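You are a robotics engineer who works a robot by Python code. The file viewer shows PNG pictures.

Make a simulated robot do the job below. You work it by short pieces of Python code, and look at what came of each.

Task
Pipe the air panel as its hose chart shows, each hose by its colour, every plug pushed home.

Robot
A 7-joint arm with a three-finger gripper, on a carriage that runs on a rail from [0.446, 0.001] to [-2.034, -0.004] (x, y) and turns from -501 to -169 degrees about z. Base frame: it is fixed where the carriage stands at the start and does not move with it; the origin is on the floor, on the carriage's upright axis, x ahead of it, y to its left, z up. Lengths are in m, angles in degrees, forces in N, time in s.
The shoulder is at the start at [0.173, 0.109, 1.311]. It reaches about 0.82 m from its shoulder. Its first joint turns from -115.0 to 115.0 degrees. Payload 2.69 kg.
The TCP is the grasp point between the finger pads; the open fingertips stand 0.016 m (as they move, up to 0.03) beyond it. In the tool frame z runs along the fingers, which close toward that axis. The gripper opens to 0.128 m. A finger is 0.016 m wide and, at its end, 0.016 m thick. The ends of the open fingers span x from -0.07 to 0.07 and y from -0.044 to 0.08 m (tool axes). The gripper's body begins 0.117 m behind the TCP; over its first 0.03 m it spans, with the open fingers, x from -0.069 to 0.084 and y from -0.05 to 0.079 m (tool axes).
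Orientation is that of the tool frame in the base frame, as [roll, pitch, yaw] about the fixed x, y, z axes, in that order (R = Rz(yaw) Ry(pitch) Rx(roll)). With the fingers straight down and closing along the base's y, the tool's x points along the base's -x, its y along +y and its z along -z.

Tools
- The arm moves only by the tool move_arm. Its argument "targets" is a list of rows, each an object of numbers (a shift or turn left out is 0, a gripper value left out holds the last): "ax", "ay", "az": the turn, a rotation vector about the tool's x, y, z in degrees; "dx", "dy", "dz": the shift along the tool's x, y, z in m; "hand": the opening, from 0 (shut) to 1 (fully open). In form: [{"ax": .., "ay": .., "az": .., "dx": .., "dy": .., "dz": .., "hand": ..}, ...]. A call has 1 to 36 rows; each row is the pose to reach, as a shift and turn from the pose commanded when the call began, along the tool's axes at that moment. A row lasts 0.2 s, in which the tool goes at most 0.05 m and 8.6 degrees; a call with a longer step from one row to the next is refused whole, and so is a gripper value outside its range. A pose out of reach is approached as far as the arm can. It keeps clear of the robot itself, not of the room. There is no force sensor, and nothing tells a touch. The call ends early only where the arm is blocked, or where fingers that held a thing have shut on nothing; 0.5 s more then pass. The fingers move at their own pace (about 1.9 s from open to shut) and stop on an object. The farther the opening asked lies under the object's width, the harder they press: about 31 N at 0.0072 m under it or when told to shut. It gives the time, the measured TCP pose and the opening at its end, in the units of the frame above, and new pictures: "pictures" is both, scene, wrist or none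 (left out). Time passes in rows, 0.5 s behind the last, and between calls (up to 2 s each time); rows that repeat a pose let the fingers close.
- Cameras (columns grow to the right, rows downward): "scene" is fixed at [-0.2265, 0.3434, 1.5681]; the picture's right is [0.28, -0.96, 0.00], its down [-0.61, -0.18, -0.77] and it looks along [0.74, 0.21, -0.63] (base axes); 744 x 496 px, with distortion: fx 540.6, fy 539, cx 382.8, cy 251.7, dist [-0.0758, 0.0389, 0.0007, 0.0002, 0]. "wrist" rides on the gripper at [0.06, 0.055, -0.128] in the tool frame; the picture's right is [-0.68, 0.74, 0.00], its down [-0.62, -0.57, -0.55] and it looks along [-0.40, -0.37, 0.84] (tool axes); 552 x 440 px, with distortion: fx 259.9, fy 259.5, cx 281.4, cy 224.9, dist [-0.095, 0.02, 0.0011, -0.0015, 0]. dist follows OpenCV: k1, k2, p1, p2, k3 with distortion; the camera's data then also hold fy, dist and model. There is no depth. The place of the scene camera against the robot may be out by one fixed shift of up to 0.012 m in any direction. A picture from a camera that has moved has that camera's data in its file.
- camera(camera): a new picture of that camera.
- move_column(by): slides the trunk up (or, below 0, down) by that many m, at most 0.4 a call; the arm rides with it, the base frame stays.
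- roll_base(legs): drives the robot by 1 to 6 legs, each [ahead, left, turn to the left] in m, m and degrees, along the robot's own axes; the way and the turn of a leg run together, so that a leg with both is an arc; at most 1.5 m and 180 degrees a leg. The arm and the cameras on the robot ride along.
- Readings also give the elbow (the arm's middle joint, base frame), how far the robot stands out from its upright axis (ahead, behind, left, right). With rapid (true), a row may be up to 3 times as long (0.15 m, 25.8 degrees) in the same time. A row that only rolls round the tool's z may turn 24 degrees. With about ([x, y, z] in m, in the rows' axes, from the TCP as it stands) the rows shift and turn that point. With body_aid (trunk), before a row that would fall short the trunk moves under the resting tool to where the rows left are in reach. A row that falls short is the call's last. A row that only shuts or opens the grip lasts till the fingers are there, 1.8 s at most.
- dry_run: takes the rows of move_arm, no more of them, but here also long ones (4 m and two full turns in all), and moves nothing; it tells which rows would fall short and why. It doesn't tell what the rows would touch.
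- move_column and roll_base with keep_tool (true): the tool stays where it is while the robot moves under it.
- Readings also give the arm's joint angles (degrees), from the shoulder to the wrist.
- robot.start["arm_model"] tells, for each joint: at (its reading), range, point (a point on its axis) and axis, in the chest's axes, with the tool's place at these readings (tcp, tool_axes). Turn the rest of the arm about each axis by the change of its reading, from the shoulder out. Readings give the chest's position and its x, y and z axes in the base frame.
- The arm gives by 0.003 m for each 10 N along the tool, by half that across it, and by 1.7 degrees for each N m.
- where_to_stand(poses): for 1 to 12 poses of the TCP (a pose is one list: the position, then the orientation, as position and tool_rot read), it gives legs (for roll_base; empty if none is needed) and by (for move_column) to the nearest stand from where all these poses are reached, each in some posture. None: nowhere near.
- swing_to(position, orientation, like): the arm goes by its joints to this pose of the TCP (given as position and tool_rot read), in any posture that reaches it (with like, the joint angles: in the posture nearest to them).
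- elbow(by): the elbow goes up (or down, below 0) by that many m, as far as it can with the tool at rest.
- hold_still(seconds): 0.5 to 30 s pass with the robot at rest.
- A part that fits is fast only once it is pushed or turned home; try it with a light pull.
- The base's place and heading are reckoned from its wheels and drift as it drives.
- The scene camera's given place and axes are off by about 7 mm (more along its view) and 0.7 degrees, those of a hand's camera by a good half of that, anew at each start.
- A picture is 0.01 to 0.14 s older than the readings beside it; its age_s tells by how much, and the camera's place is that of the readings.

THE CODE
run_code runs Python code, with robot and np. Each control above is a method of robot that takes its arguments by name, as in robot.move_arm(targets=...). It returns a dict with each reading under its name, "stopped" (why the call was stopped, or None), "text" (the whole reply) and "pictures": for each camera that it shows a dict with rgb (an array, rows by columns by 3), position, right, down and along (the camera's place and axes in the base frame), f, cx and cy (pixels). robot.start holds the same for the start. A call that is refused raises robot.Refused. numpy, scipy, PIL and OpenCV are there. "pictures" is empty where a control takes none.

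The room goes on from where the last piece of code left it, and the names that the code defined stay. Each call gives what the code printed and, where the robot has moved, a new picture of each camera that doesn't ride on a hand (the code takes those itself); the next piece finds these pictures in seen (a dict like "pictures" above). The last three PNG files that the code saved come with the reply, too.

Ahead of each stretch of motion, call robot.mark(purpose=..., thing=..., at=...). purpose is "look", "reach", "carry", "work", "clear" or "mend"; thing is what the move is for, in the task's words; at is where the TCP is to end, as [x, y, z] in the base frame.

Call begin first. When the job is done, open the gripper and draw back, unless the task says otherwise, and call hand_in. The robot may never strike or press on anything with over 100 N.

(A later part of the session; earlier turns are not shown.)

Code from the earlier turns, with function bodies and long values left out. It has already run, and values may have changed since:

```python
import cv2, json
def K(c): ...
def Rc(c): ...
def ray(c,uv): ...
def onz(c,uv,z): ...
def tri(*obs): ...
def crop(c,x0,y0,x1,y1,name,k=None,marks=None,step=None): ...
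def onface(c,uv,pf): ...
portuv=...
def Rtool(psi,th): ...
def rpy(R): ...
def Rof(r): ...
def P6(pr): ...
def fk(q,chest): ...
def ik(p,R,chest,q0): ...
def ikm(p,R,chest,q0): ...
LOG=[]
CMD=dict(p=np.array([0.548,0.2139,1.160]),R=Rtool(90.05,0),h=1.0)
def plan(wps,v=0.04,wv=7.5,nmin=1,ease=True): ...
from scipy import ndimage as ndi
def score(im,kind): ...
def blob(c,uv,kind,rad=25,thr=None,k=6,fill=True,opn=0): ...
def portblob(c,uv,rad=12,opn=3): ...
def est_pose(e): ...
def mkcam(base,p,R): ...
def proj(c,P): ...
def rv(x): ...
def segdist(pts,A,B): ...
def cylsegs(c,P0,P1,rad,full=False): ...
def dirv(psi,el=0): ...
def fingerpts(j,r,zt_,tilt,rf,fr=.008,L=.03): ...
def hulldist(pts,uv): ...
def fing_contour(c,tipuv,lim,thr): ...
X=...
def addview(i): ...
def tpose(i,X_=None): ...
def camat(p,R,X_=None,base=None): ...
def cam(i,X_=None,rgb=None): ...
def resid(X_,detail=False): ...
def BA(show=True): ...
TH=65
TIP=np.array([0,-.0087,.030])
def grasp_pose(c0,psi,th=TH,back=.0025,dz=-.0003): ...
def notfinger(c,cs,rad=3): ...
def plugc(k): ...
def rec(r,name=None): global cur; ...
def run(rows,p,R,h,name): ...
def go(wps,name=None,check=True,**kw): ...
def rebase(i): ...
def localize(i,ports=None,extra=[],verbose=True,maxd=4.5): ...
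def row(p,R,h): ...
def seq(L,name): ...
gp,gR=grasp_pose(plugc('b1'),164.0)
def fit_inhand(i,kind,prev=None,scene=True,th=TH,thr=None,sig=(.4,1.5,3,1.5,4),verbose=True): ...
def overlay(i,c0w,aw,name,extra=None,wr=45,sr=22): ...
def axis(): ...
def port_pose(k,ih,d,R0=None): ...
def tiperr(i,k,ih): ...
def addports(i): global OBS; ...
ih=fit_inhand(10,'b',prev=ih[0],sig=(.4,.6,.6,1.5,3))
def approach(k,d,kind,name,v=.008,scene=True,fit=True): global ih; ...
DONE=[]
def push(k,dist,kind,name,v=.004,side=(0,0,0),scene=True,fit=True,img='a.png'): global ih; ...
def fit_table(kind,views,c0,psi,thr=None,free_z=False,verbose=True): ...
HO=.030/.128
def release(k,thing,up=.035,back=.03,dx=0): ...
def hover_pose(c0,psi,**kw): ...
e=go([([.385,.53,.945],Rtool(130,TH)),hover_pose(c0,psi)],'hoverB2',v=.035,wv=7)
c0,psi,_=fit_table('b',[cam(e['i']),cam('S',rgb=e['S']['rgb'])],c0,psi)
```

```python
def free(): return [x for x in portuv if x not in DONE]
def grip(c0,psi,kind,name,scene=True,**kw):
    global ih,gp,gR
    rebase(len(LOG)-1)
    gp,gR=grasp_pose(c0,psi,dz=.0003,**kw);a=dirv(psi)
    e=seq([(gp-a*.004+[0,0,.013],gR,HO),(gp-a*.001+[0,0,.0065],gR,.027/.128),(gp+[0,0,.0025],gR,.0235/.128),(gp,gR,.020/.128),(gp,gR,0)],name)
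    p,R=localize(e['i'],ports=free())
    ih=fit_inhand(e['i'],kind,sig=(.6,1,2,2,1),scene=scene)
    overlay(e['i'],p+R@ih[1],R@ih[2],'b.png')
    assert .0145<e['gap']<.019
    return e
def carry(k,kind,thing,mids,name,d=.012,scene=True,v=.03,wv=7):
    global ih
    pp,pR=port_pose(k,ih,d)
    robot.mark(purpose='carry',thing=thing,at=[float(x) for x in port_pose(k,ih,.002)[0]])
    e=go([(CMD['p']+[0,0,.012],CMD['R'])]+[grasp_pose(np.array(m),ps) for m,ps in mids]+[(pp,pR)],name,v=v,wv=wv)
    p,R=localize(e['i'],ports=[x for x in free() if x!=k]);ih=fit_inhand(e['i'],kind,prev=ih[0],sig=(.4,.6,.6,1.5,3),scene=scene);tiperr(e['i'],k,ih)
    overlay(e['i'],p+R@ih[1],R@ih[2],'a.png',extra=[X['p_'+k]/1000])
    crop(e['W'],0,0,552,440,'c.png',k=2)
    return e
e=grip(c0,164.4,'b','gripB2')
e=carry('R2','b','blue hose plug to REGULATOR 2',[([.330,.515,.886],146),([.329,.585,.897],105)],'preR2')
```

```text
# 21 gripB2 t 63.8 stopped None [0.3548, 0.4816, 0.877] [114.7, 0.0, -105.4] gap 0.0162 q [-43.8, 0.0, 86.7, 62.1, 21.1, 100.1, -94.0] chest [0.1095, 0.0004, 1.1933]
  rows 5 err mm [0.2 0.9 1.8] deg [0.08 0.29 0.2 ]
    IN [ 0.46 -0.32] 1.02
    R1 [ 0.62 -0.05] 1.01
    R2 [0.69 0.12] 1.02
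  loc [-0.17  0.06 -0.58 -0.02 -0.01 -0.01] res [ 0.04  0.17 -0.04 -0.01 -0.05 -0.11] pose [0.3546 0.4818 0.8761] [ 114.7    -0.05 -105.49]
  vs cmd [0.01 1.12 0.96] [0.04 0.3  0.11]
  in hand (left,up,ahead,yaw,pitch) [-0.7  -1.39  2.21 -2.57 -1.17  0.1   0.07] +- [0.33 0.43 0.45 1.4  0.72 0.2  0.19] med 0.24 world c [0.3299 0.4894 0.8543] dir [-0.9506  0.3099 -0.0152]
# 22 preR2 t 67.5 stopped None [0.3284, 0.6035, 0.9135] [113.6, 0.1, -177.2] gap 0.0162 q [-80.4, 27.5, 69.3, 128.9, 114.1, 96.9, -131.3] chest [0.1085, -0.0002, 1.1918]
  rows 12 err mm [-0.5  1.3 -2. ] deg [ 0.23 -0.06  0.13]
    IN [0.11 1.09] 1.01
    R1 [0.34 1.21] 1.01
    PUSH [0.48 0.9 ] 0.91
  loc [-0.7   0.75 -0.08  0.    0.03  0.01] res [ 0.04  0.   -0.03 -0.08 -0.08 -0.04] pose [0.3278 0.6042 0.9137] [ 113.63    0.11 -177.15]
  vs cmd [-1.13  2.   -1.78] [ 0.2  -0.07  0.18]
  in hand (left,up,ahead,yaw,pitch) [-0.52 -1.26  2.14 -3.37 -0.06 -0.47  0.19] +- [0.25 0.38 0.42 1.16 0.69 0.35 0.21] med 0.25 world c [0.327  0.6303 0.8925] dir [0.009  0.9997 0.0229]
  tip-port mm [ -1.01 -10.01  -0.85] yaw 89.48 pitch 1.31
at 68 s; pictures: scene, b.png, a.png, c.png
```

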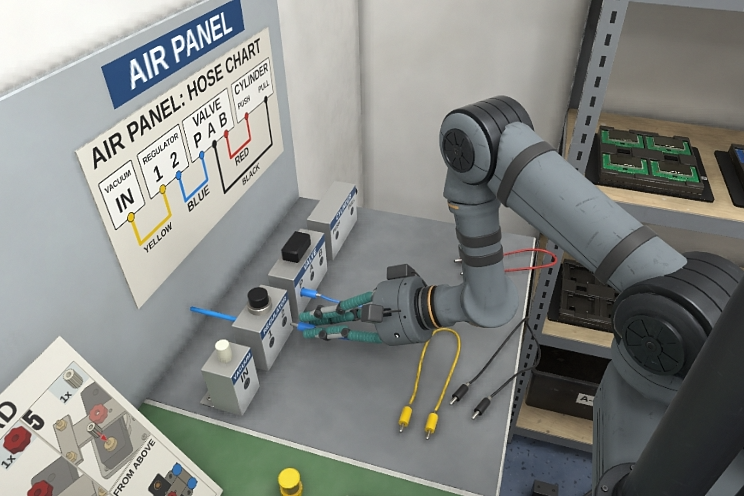

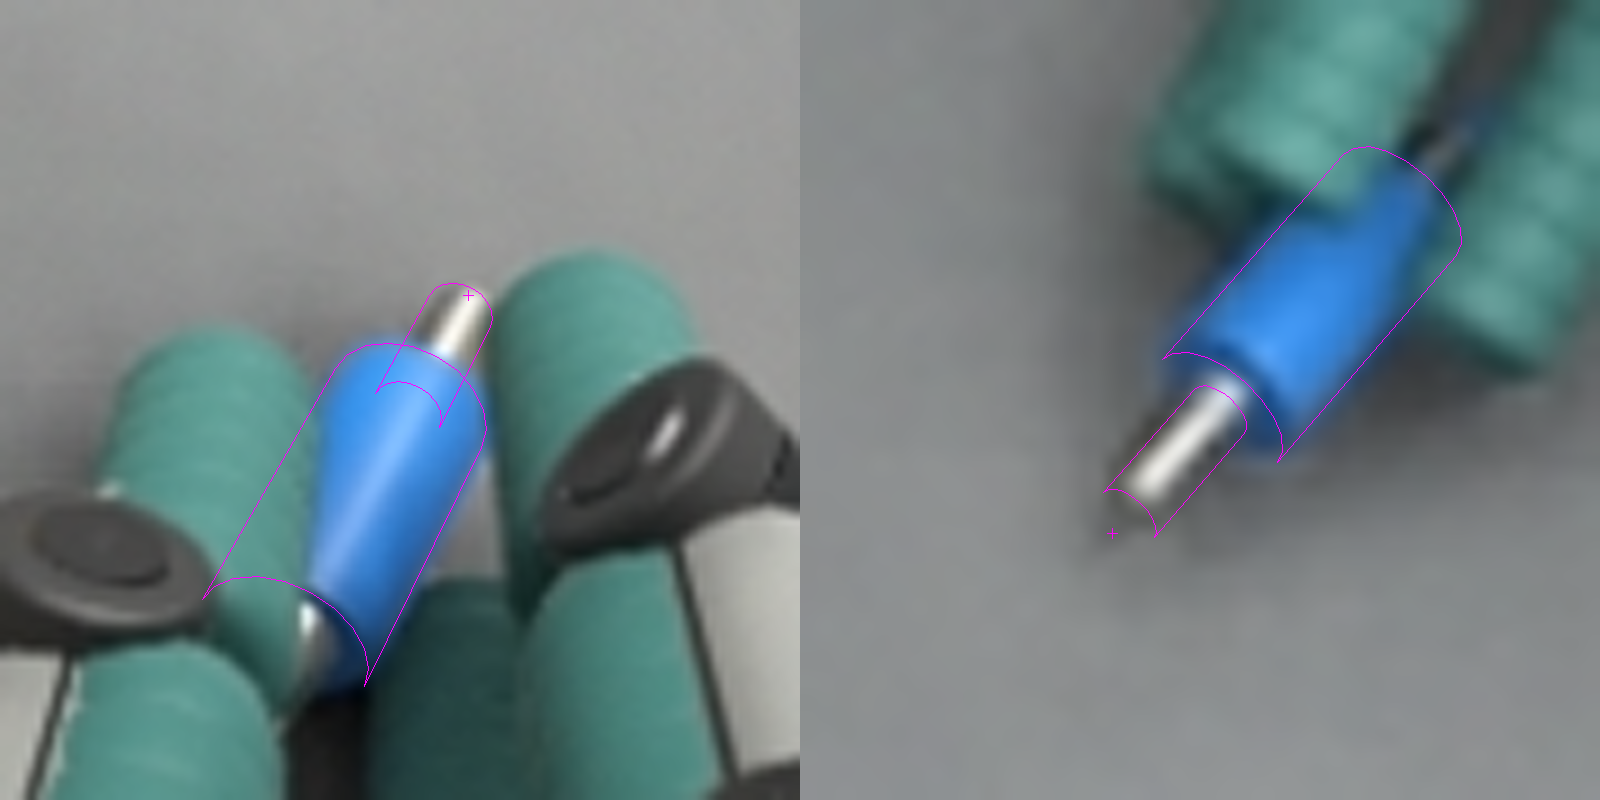

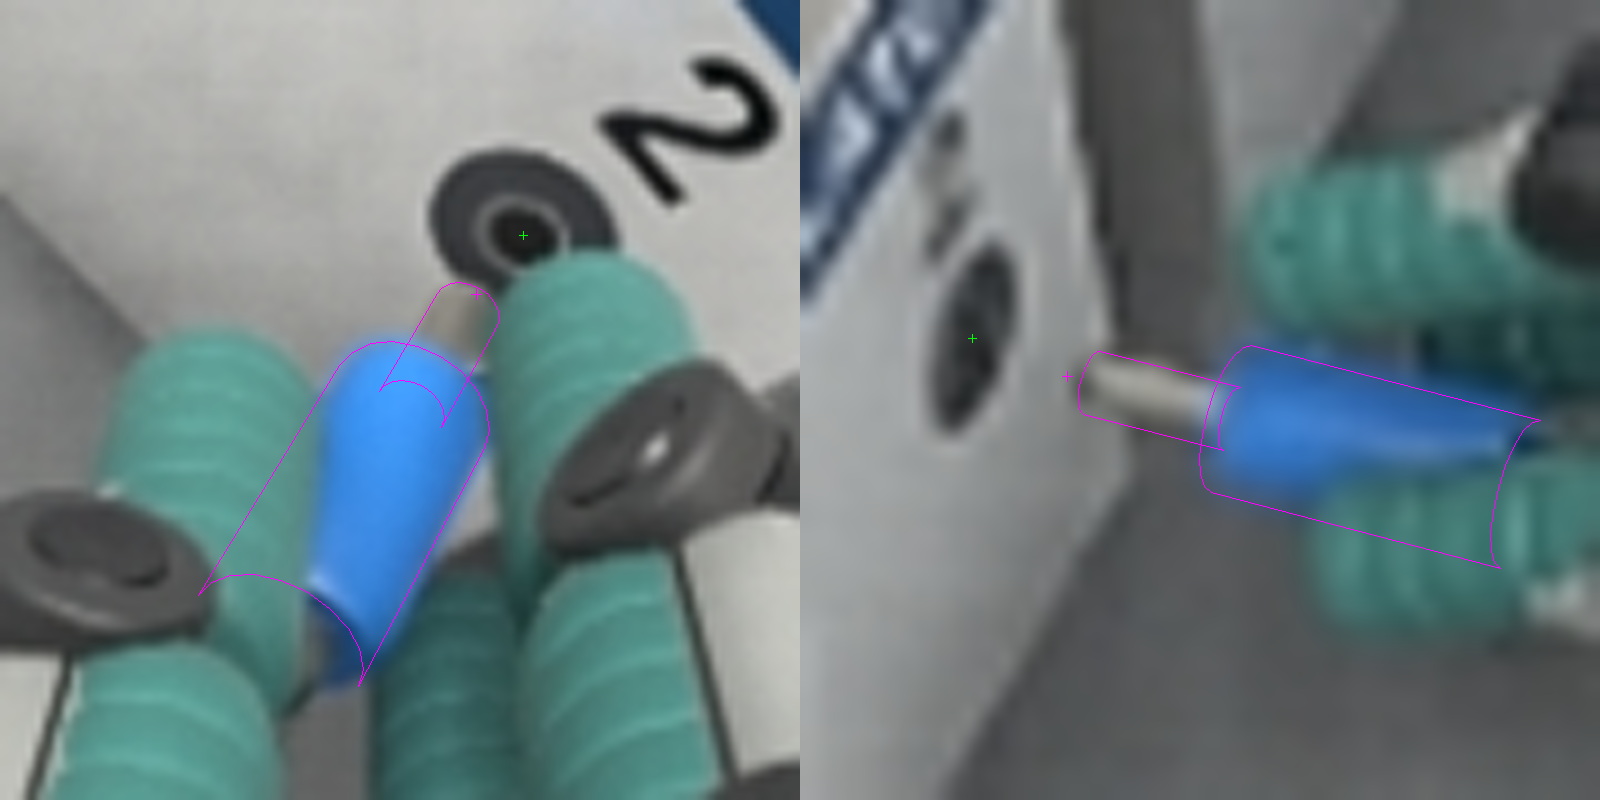

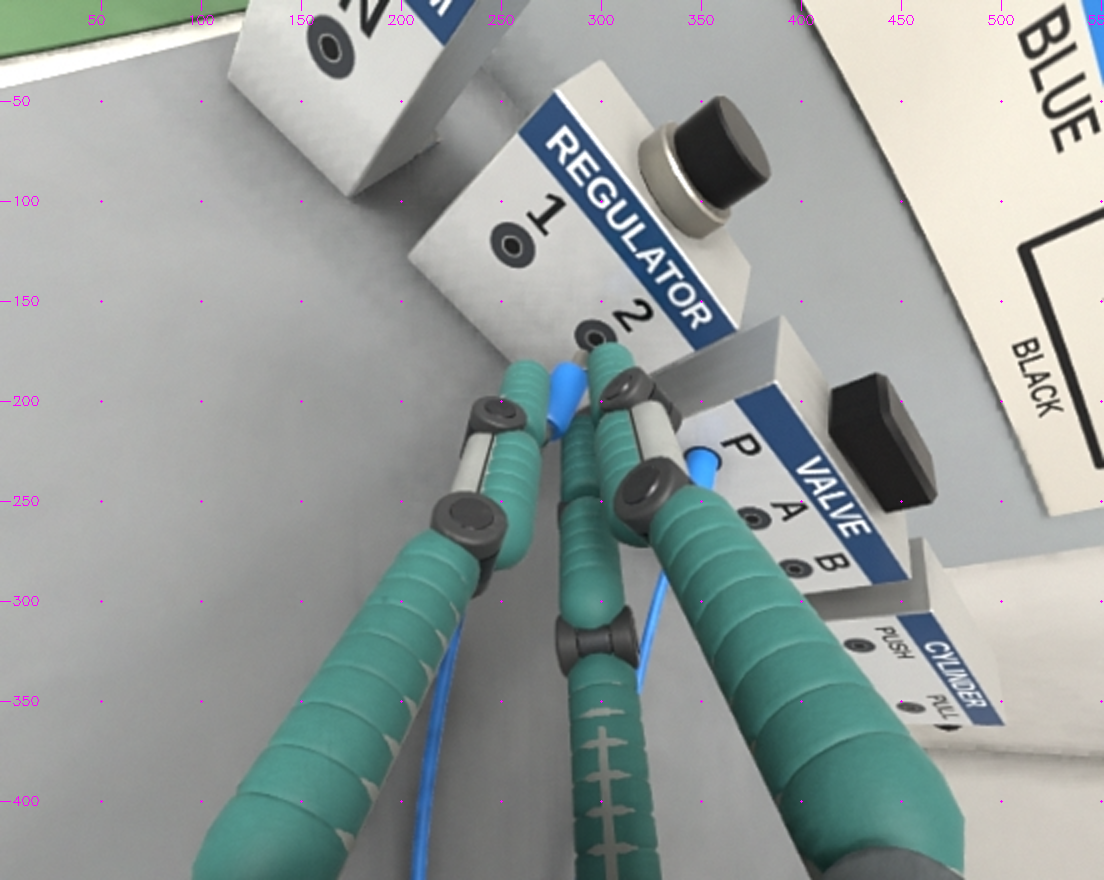

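```python
blob0=blob
def blob(c,uv,kind,rad=25,thr=None,k=6,fill=True,opn=0):
    if thr is not None or kind not in 'byr': return blob0(c,uv,kind,rad,thr,k,fill,opn)
    im=c['rgb'];u,v=int(round(uv[0])),int(round(uv[1]))
    x0,y0=max(0,u-rad),max(0,v-rad);sc=score(im[y0:v+rad+1,x0:u+rad+1],kind)
    up=cv2.resize(sc,None,fx=k,fy=k,interpolation=cv2.INTER_CUBIC)
    mx=cv2.dilate(up,cv2.getStructuringElement(cv2.MORPH_ELLIPSE,(4*k+1,4*k+1)))
    m=(up>.48*mx)&(up>max(22,.17*up.max()));m=ndi.binary_fill_holes(m)
    if opn: m=cv2.morphologyEx(m.astype(np.uint8),cv2.MORPH_OPEN,cv2.getStructuringElement(cv2.MORPH_ELLIPSE,(int(opn*k)|1,int(opn*k)|1)))>0
    lab,n=ndi.label(m);ys,xs=np.nonzero(m)
    i=np.argmin((xs-(uv[0]-x0+.5)*k)**2+(ys-(uv[1]-y0+.5)*k)**2);m=lab==lab[ys[i],xs[i]]
    cs=max(cv2.findContours(m.astype(np.uint8),cv2.RETR_EXTERNAL,cv2.CHAIN_APPROX_NONE)[0],key=len)[:,0].astype(float)
    cs=(cs+.5)/k-.5+[x0,y0];cy_,cx_=ndi.center_of_mass(m)
    return np.array([(cx_+.5)/k-.5+x0,(cy_+.5)/k-.5+y0]),cs,m.sum()/k/k
for i in (8,9,10,11,14,18,21,22):
    t=fit_inhand(i,'b',prev=np.array([0,-1,2.8,0,0]),sig=(.4,.8,1.5,1.5,1))
    if i in(14,18): tiperr(i,'P',t)
ih=t;p,R=tpose(22);tiperr(22,'R2',ih)
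overlay(22,p+R@ih[1],R@ih[2],'a.png',extra=[X['p_R2']/1000],wr=30)
```

```text
in hand (left,up,ahead,yaw,pitch) [-0.21 -1.31  3.25 -3.52  1.03  0.2  -0.02] +- [0.26 0.38 0.41 1.05 0.71 0.24 0.18] med 0.37 world c [0.3405 0.5274 0.8541] dir [-0.9408  0.3383  0.0231]
  in hand (left,up,ahead,yaw,pitch) [ 0.1  -0.76  2.6  -3.35  1.72  0.07  0.09] +- [0.25 0.36 0.38 1.1  0.83 0.19 0.18] med 0.36 world c [0.3541 0.5488 0.884 ] dir [-0.7932  0.6083  0.0282]
  in hand (left,up,ahead,yaw,pitch) [ 0.22 -0.31  2.14 -2.37  2.33 -0.1   0.03] +- [0.33 0.53 0.57 1.28 0.83 0.2  0.16] med 0.32 world c [0.4014 0.6237 0.894 ] dir [0.0153 0.9988 0.0461]
  in hand (left,up,ahead,yaw,pitch) [ 0.19 -0.17  2.01 -1.76  2.41 -0.09  0.07] +- [0.34 0.55 0.59 1.33 0.84 0.2  0.17] med 0.26 world c [0.404  0.6378 0.8941] dir [0.0026 0.9986 0.052 ]
  in hand (left,up,ahead,yaw,pitch) [ 0.13 -0.69  2.82 -2.39  4.32  0.01  0.02] +- [0.33 0.48 0.53 1.83 1.07 0.18 0.16] med 0.32 world c [0.4046 0.658  0.8937] dir [0.0224 0.9972 0.0711]
  tip-port mm [ 0.93 17.47  1.86] yaw 88.72 pitch 4.08
  in hand (left,up,ahead,yaw,pitch) [ 0.14 -0.51  2.67 -3.09  3.76  0.01  0.09] +- [0.3  0.49 0.54 1.23 0.92 0.18 0.17] med 0.36 world c [0.4042 0.6579 0.8937] dir [0.035  0.9971 0.0679]
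  tip-port mm [ 0.96 17.35  1.73] yaw 87.99 pitch 3.89
  in hand (left,up,ahead,yaw,pitch) [-0.59 -1.83  2.55 -5.11  1.89  0.29 -0.03] +- [0.36 0.52 0.55 1.09 1.04 0.32 0.19] med 0.36 world c [0.3296 0.4894 0.8539] dir [-0.9354  0.3516  0.0382]
  in hand (left,up,ahead,yaw,pitch) [ 0.04 -0.57  1.03 -4.07  4.88 -0.06  0.15] +- [0.28 0.49 0.52 1.01 1.14 0.19 0.21] med 0.29 world c [0.3265 0.6292 0.8932] dir [0.0211 0.9938 0.109 ]
  tip-port mm [ -1.14 -11.35   2.48] yaw 88.79 pitch 6.26
at 68 s; pictures: a.png
```

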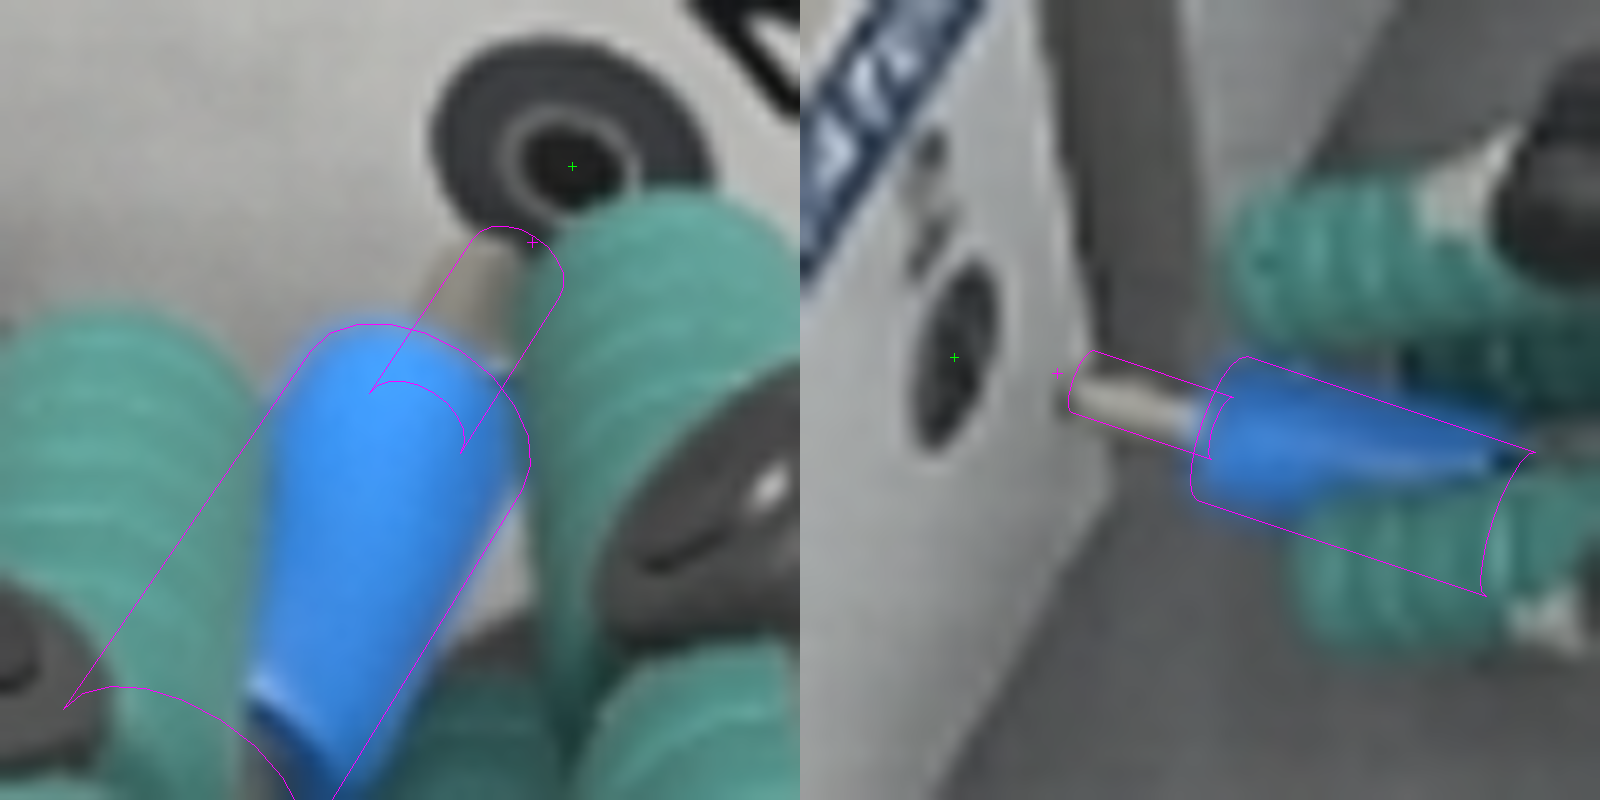

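```python
blob=blob0
SG=(.3,.7,1.2,.7,.7)
for i in (10,14,21,22):
    t=fit_inhand(i,'b',prev=np.array([0,-1,2.6,0,0]),sig=SG)
    if i in(14,18): tiperr(i,'P',t)
ih=t;tiperr(22,'R2',ih)
for i,n in ((21,'b.png'),(22,'a.png')):
    p,R=tpose(i);overlay(i,p+R@ih[1],R@ih[2],n,extra=[X['p_R2']/1000],wr=30)
```

```text
in hand (left,up,ahead,yaw,pitch) [-0.07 -0.55  2.47 -0.42 -0.34 -0.19  0.1 ] +- [0.22 0.42 0.46 0.7  0.5  0.26 0.16] med 0.19 world c [0.4017 0.624  0.8937] dir [-0.019   0.9998 -0.0003]
  in hand (left,up,ahead,yaw,pitch) [-0.11 -0.64  2.66 -0.74  0.13 -0.04  0.08] +- [0.22 0.41 0.45 0.88 0.48 0.18 0.17] med 0.2 world c [0.4048 0.6578 0.8938] dir [-0.0066  1.     -0.0019]
  tip-port mm [ 0.27 17.4  -0.36] yaw 90.38 pitch -0.11
  in hand (left,up,ahead,yaw,pitch) [-0.84 -1.45  2.25 -1.59 -0.89  0.1   0.06] +- [0.31 0.39 0.41 1.44 0.7  0.19 0.18] med 0.26 world c [0.3299 0.4895 0.8543] dir [-0.9559  0.2937 -0.0103]
  in hand (left,up,ahead,yaw,pitch) [-0.13 -0.56  1.39 -3.48 -0.16 -0.16  0.17] +- [0.26 0.46 0.51 1.45 0.5  0.24 0.21] med 0.25 world c [0.3267 0.6295 0.8932] dir [0.0109 0.9997 0.0212]
  tip-port mm [ -1.3  -10.79  -0.23] yaw 89.37 pitch 1.21
at 68 s; pictures: b.png, a.png
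```

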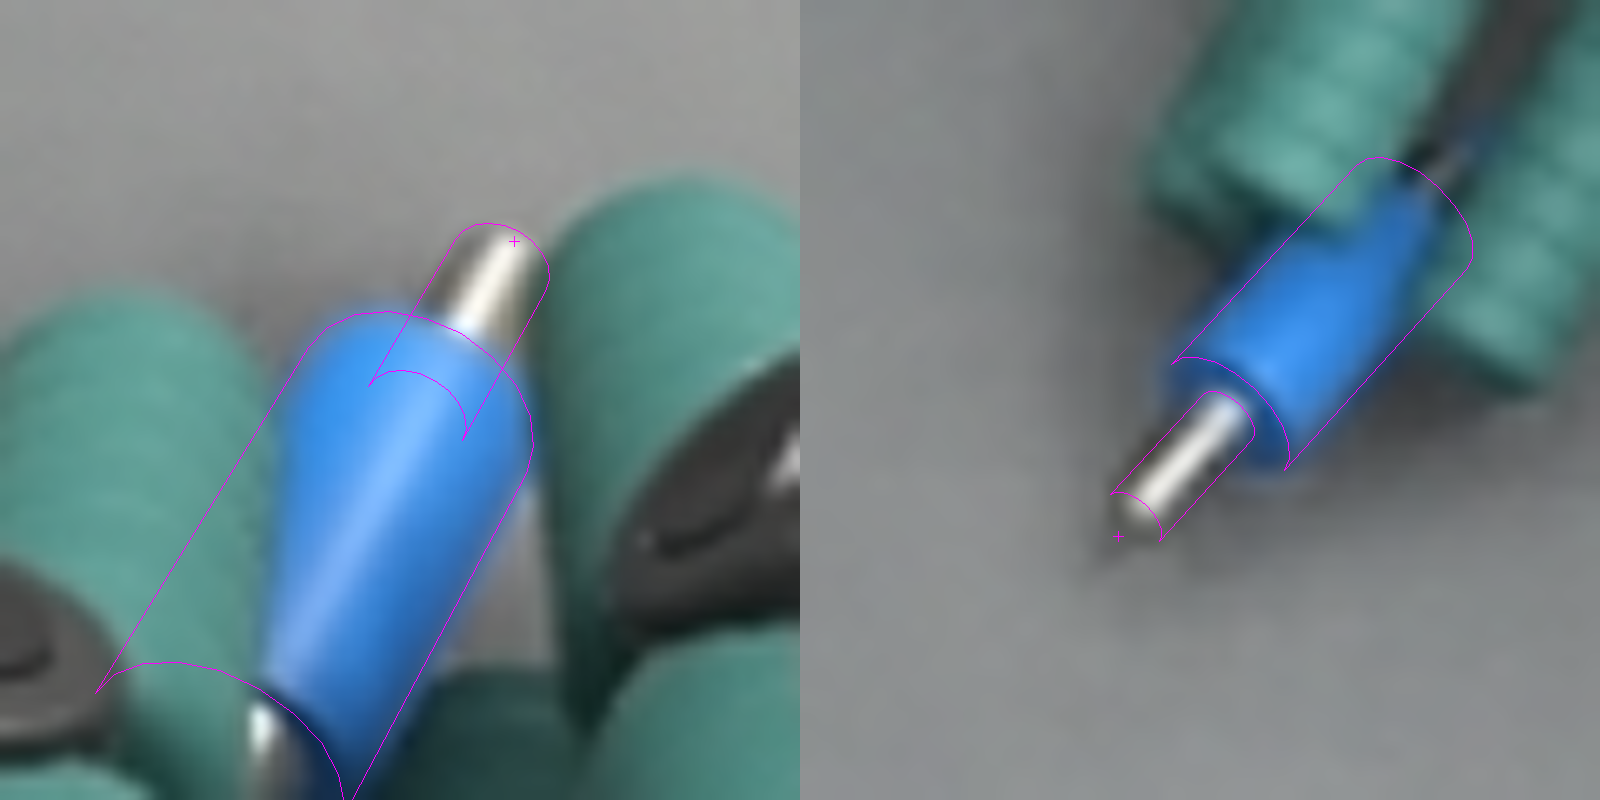

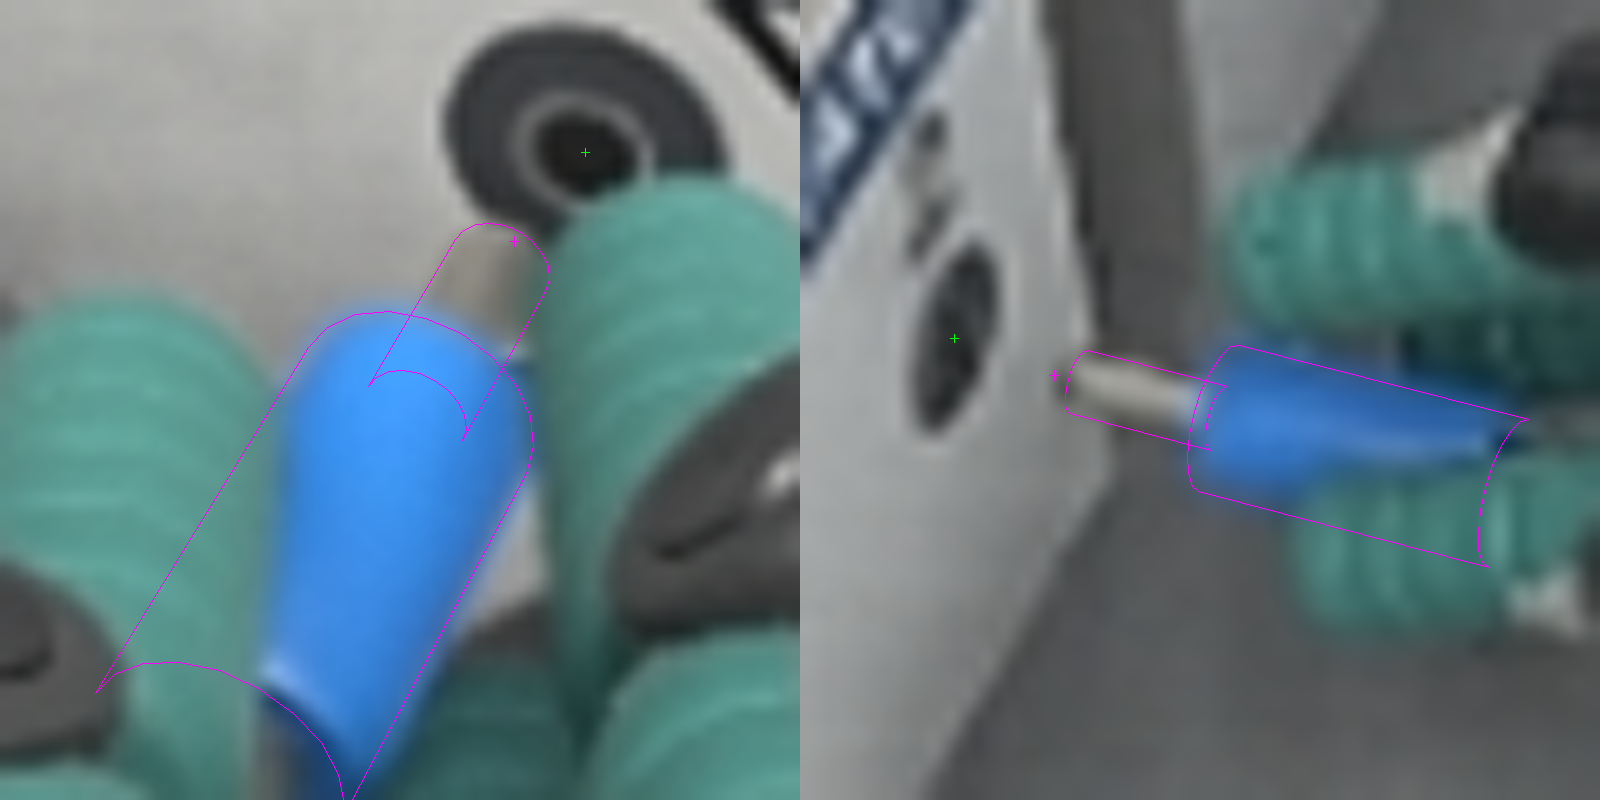

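```python
def mkih(x,th=TH):
    x=np.array(x,float);t=np.radians(th);F=np.array([[1,0,0],[0,np.sin(t),-np.cos(t)],[0,np.cos(t),np.sin(t)]]).T
    y,p_=np.radians(x[3:5]);return x,TIP+F@x[:3]/1000,F@np.array([np.sin(y)*np.cos(p_),np.sin(p_),np.cos(y)*np.cos(p_)])
ih=mkih([-.4,-1.0,1.8,-2.5,-.4])
e=approach('R2',.001,'b','mouthR2',fit=False,v=.005)
```

```text
# 23 mouthR2 t 71.1 stopped None [0.3292, 0.6144, 0.9162] [114.7, -0.2, -177.5] gap 0.0162 q [-80.6, 25.9, 67.5, 127.8, 117.6, 92.7, -127.0] chest [0.1082, -0.0, 1.1918]
  rows 2 err mm [0.1 0.5 0.8] deg [-0.11  0.2  -0.11]
    IN [1.22 0.69] 1.01
    R1 [0.86 0.56] 1.01
  loc [-0.68 -0.21 -0.07 -0.   -0.    0.01] res [-0.06  0.02  0.01 -0.05] pose [0.3286 0.6141 0.9165] [ 114.71   -0.17 -177.55]
  vs cmd [-0.52  0.26  1.07] [-0.12  0.18 -0.15]
  tip-port mm [-0.44 -0.78  0.95] yaw 89.95 pitch -0.12
at 72 s; pictures: scene, a.png
```

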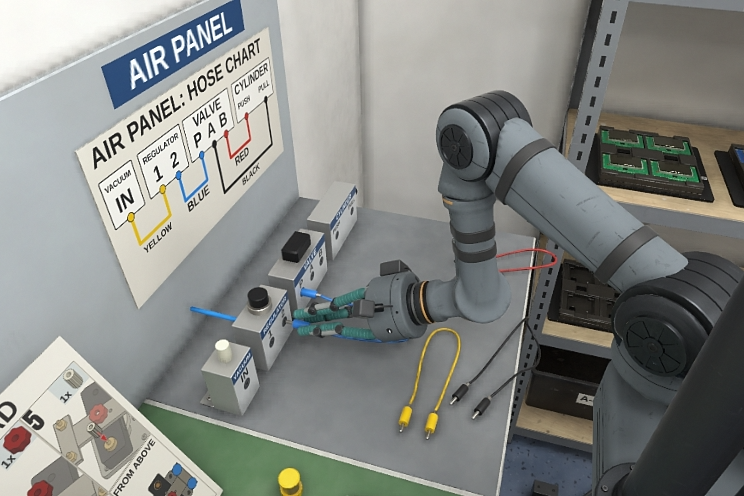

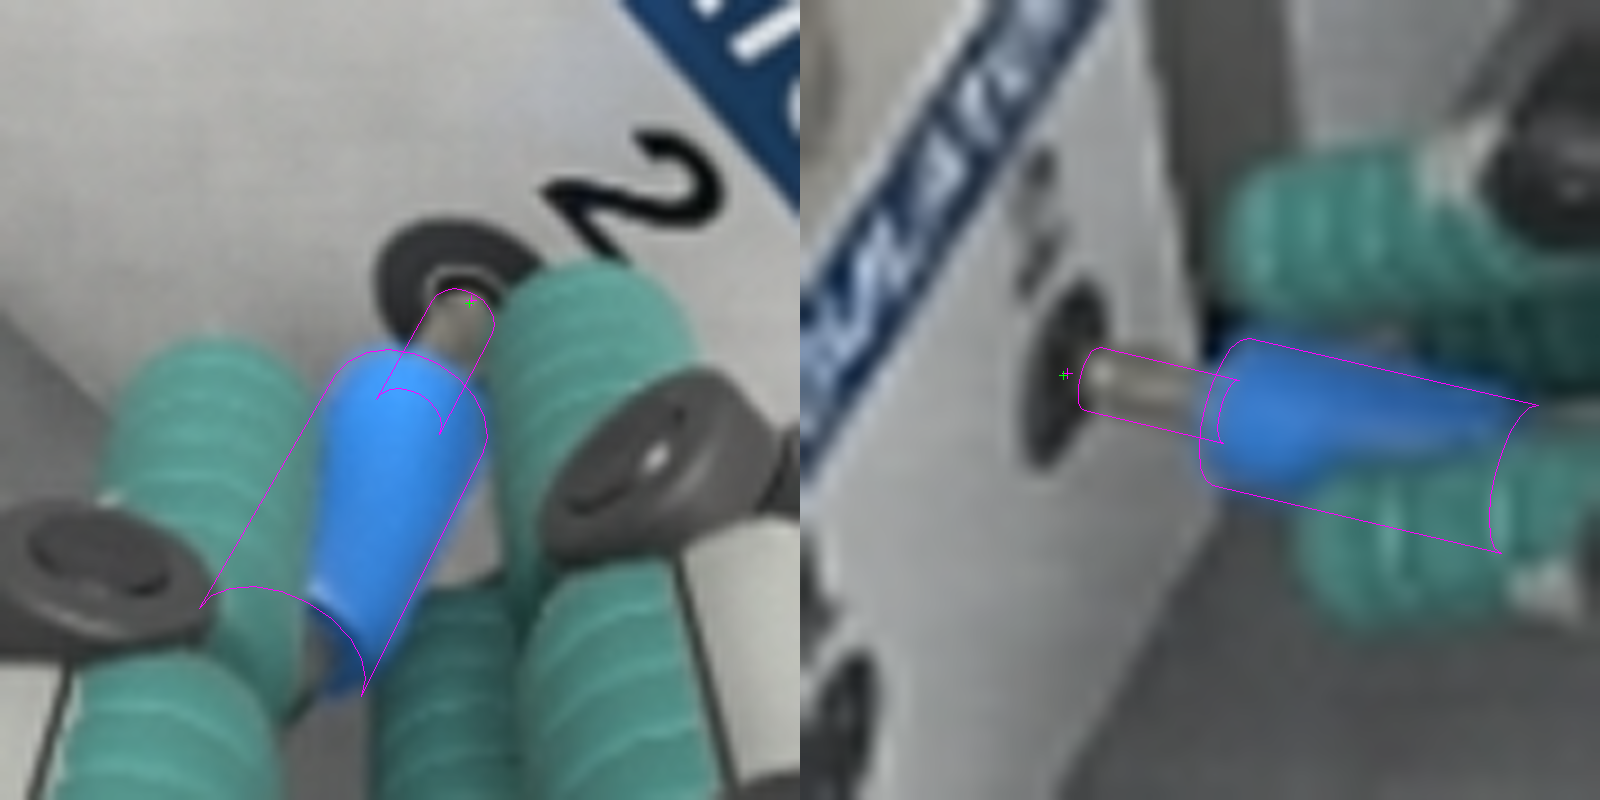

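```python
def drive(k,kind,thing,name,over=.010,scene=True,fit=True):
    global ih
    rebase(len(LOG)-1)
    robot.mark(purpose='work',thing=thing,at=[float(x) for x in port_pose(k,ih,-.0172)[0]])
    d0=-tiperr(len(LOG)-1,k,ih)@axis()
    ds=[d0-.001,d0-.003]+list(np.linspace(d0-.006,-.0172-over,6))
    e=seq([port_pose(k,ih,d)+(0,) for d in ds],name)
    p,R=localize(e['i'],ports=[x for x in free() if x!=k])
    if fit: ih=fit_inhand(e['i'],kind,prev=ih[0],sig=SG,scene=scene)
    tiperr(e['i'],k,ih)
    overlay(e['i'],p+R@ih[1],R@ih[2],'a.png',extra=[X['p_'+k]/1000])
    return e
e=drive('R2','b','blue hose plug into REGULATOR 2','homeR2')
```

```text
tip-port mm [-0.44 -0.78  0.95] yaw 89.95 pitch -0.12
# 24 homeR2 t 73.8 stopped None [0.3303, 0.6323, 0.9155] [115.4, 0.0, -177.6] gap 0.0162 q [-80.9, 23.8, 66.8, 123.8, 121.6, 87.0, -121.7] chest [0.1098, -0.0009, 1.1903]
  rows 8 err mm [ 1.2 -9.8  0.1] deg [-0.8  -0.03 -0.21]
    IN [1.37 2.01] 1.01
    R1 [1.03 1.7 ] 1.01
  loc [-1.19  0.2   0.18  0.    0.    0.01] res [-0.01  0.01 -0.02 -0.09] pose [0.3292 0.6325 0.9154] [ 115.4    -0.05 -177.61]
  vs cmd [ 0.1  -9.53 -0.02] [-0.8   0.03 -0.22]
  in hand (left,up,ahead,yaw,pitch) [-0.29 -0.87  1.64 -2.58 -0.09 -0.11  0.13] +- [0.22 0.4  0.44 0.62 0.52 0.2  0.19] med 0.36 world c [0.3284 0.6575 0.8938] dir [ 0.0033  1.     -0.0085]
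  tip-port mm [ 0.19 17.2  -0.51] yaw 89.81 pitch -0.49
at 74 s; pictures: scene, a.png
```

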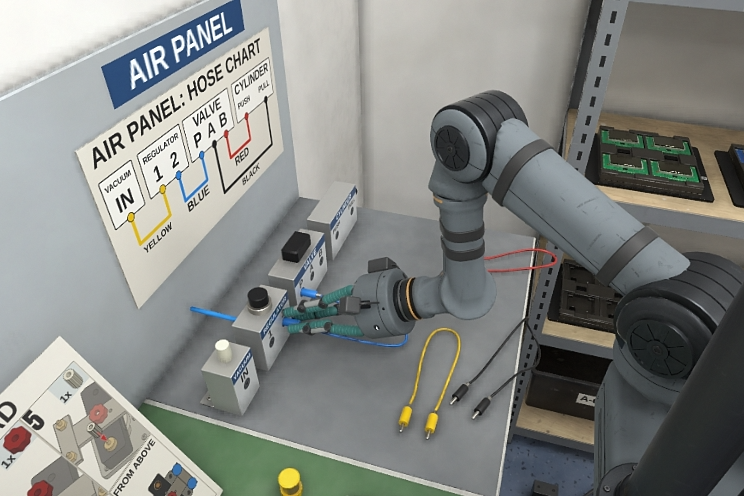

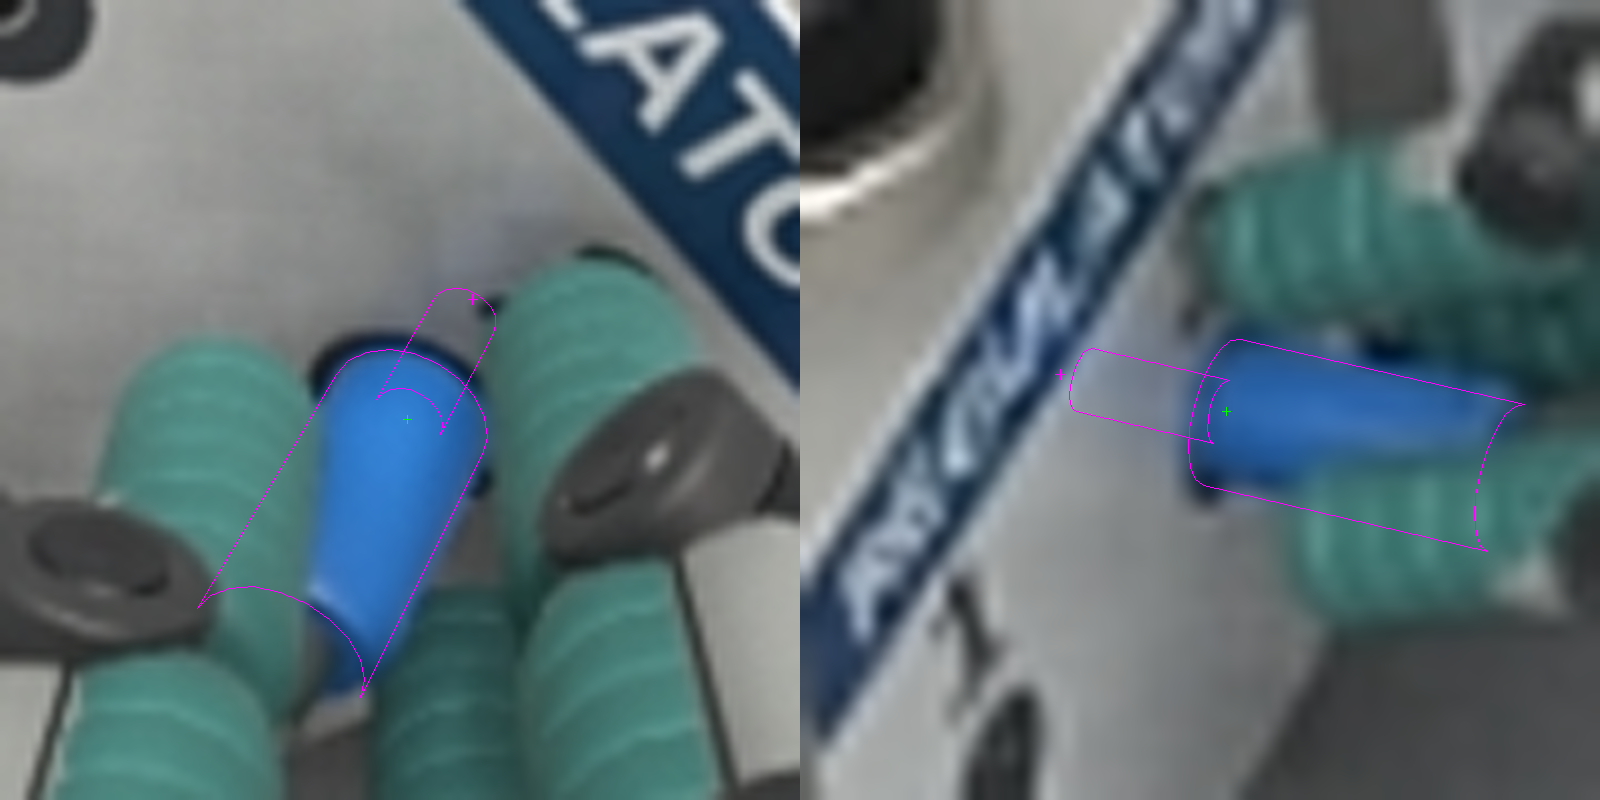

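```python
def pull(k,name,lag=.003):
    i=len(LOG)-1;p,R=tpose(i);d=(CMD['p']-p)@axis()+lag
    e=go([(CMD['p']-axis()*d,CMD['R'])],name,v=.006,ease=False)
    localize(e['i'],ports=[x for x in free() if x!=k],extra=EXTRA(e['i']));t=tiperr(e['i'],k,ih)
    return t
EXTRA=lambda i:[]
t=pull('R2','pullR2');assert t[1]>.0166
e=release('R2','blue hose plug in REGULATOR 2')
localize(e['i'],ports=free())
overlay(e['i'],X['p_R2']/1000-axis()*.0144,axis(),'b.png')
print(X['pl_y1'])
c0,psi,_=fit_table('y',[cam('S',rgb=e['S']['rgb'])],plugc('y1'),180.7);psi=180.7
robot.mark(purpose='reach',thing='yellow hose plug',at=[float(x) for x in grasp_pose(c0,psi)[0]])
e=go([([.30,.51,.945],Rtool(138,TH)),hover_pose(c0,psi,back=.003)],'hoverY1',v=.035,wv=7)
localize(e['i'],ports=free())
c0,psi,_=fit_table('y',[cam(e['i']),cam('S',rgb=e['S']['rgb'])],c0,psi)
overlay(e['i'],c0,dirv(psi),'a.png')
crop(e['W'],0,0,552,440,'c.png',k=2)
```

```text
# 25 pullR2 t 77.3 stopped None [0.3302, 0.632, 0.9153] [114.7, 0.2, -177.6] gap 0.0162 q [-80.9, 24.3, 67.2, 124.5, 120.5, 89.3, -123.6] chest [0.1096, 0.0008, 1.1888]
  rows 3 err mm [ 1.1  2.5 -0.1] deg [-0.09 -0.2  -0.21]
    IN [1.83 2.  ] 1.01
    R1 [1.49 1.67] 1.01
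  loc [-1.38  0.08  0.    0.    0.    0.  ] res [ 0.    0.   -0.06 -0.07] pose [0.3292 0.6323 0.9153] [ 114.67    0.18 -177.53]
  vs cmd [ 0.1   2.74 -0.19] [-0.06 -0.17 -0.14]
  tip-port mm [ 0.21 17.22  0.05] yaw 89.89 pitch 0.25
# 26 relR2 t 79.6 stopped None [0.3303, 0.599, 0.9519] [114.6, 0.2, -177.6] gap 0.0303 q [-80.1, 27.1, 60.0, 135.5, 116.3, 92.6, -127.9] chest [0.11, 0.0003, 1.189]
  rows 5 err mm [ 1.1 -0.5  1.5] deg [ 0.01 -0.19 -0.21]
    IN [0.26 0.05] 1.01
    R1 [0.46 0.15] 1.01
  loc [-0.26  0.05 -0.24 -0.    0.   -0.  ] res [ 0.06  0.02 -0.11 -0.04] pose [0.3293 0.5987 0.9522] [ 114.63    0.2  -177.53]
  vs cmd [ 0.18 -0.85  1.77] [-0.02 -0.19 -0.14]
[234.0554 433.6601 180.6408]
  plug [233.2  433.5  854.29 180.21  -0.04] +- [0.42 0.23 0.3  1.6  0.49] med 0.45
# 27 hoverY1 t 83.0 stopped None [0.2687, 0.4326, 0.8945] [115.2, 0.1, -89.3] gap 0.0303 q [-49.8, -1.6, 77.3, 81.7, 17.2, 94.6, -102.2] chest [0.11, 0.0003, 1.189]
  rows 14 err mm [ 1.  -1.3 -0.1] deg [ 0.1 -0.2 -0. ]
    IN [ 0.01 -0.08] 1.0
  loc [ 0.06  0.03 -0.02 -0.   -0.   -0.  ] res [-0.    0.01] pose [0.269  0.4333 0.895 ] [115.13   0.11 -89.23]
  vs cmd [ 1.27 -0.67  0.43] [ 0.11 -0.13  0.07]
  plug [233.59 433.77 854.23 179.05  -0.04] +- [0.2  0.13 0.19 0.73 0.42] med 0.3
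at 83 s; pictures: scene, b.png, a.png, c.png
```

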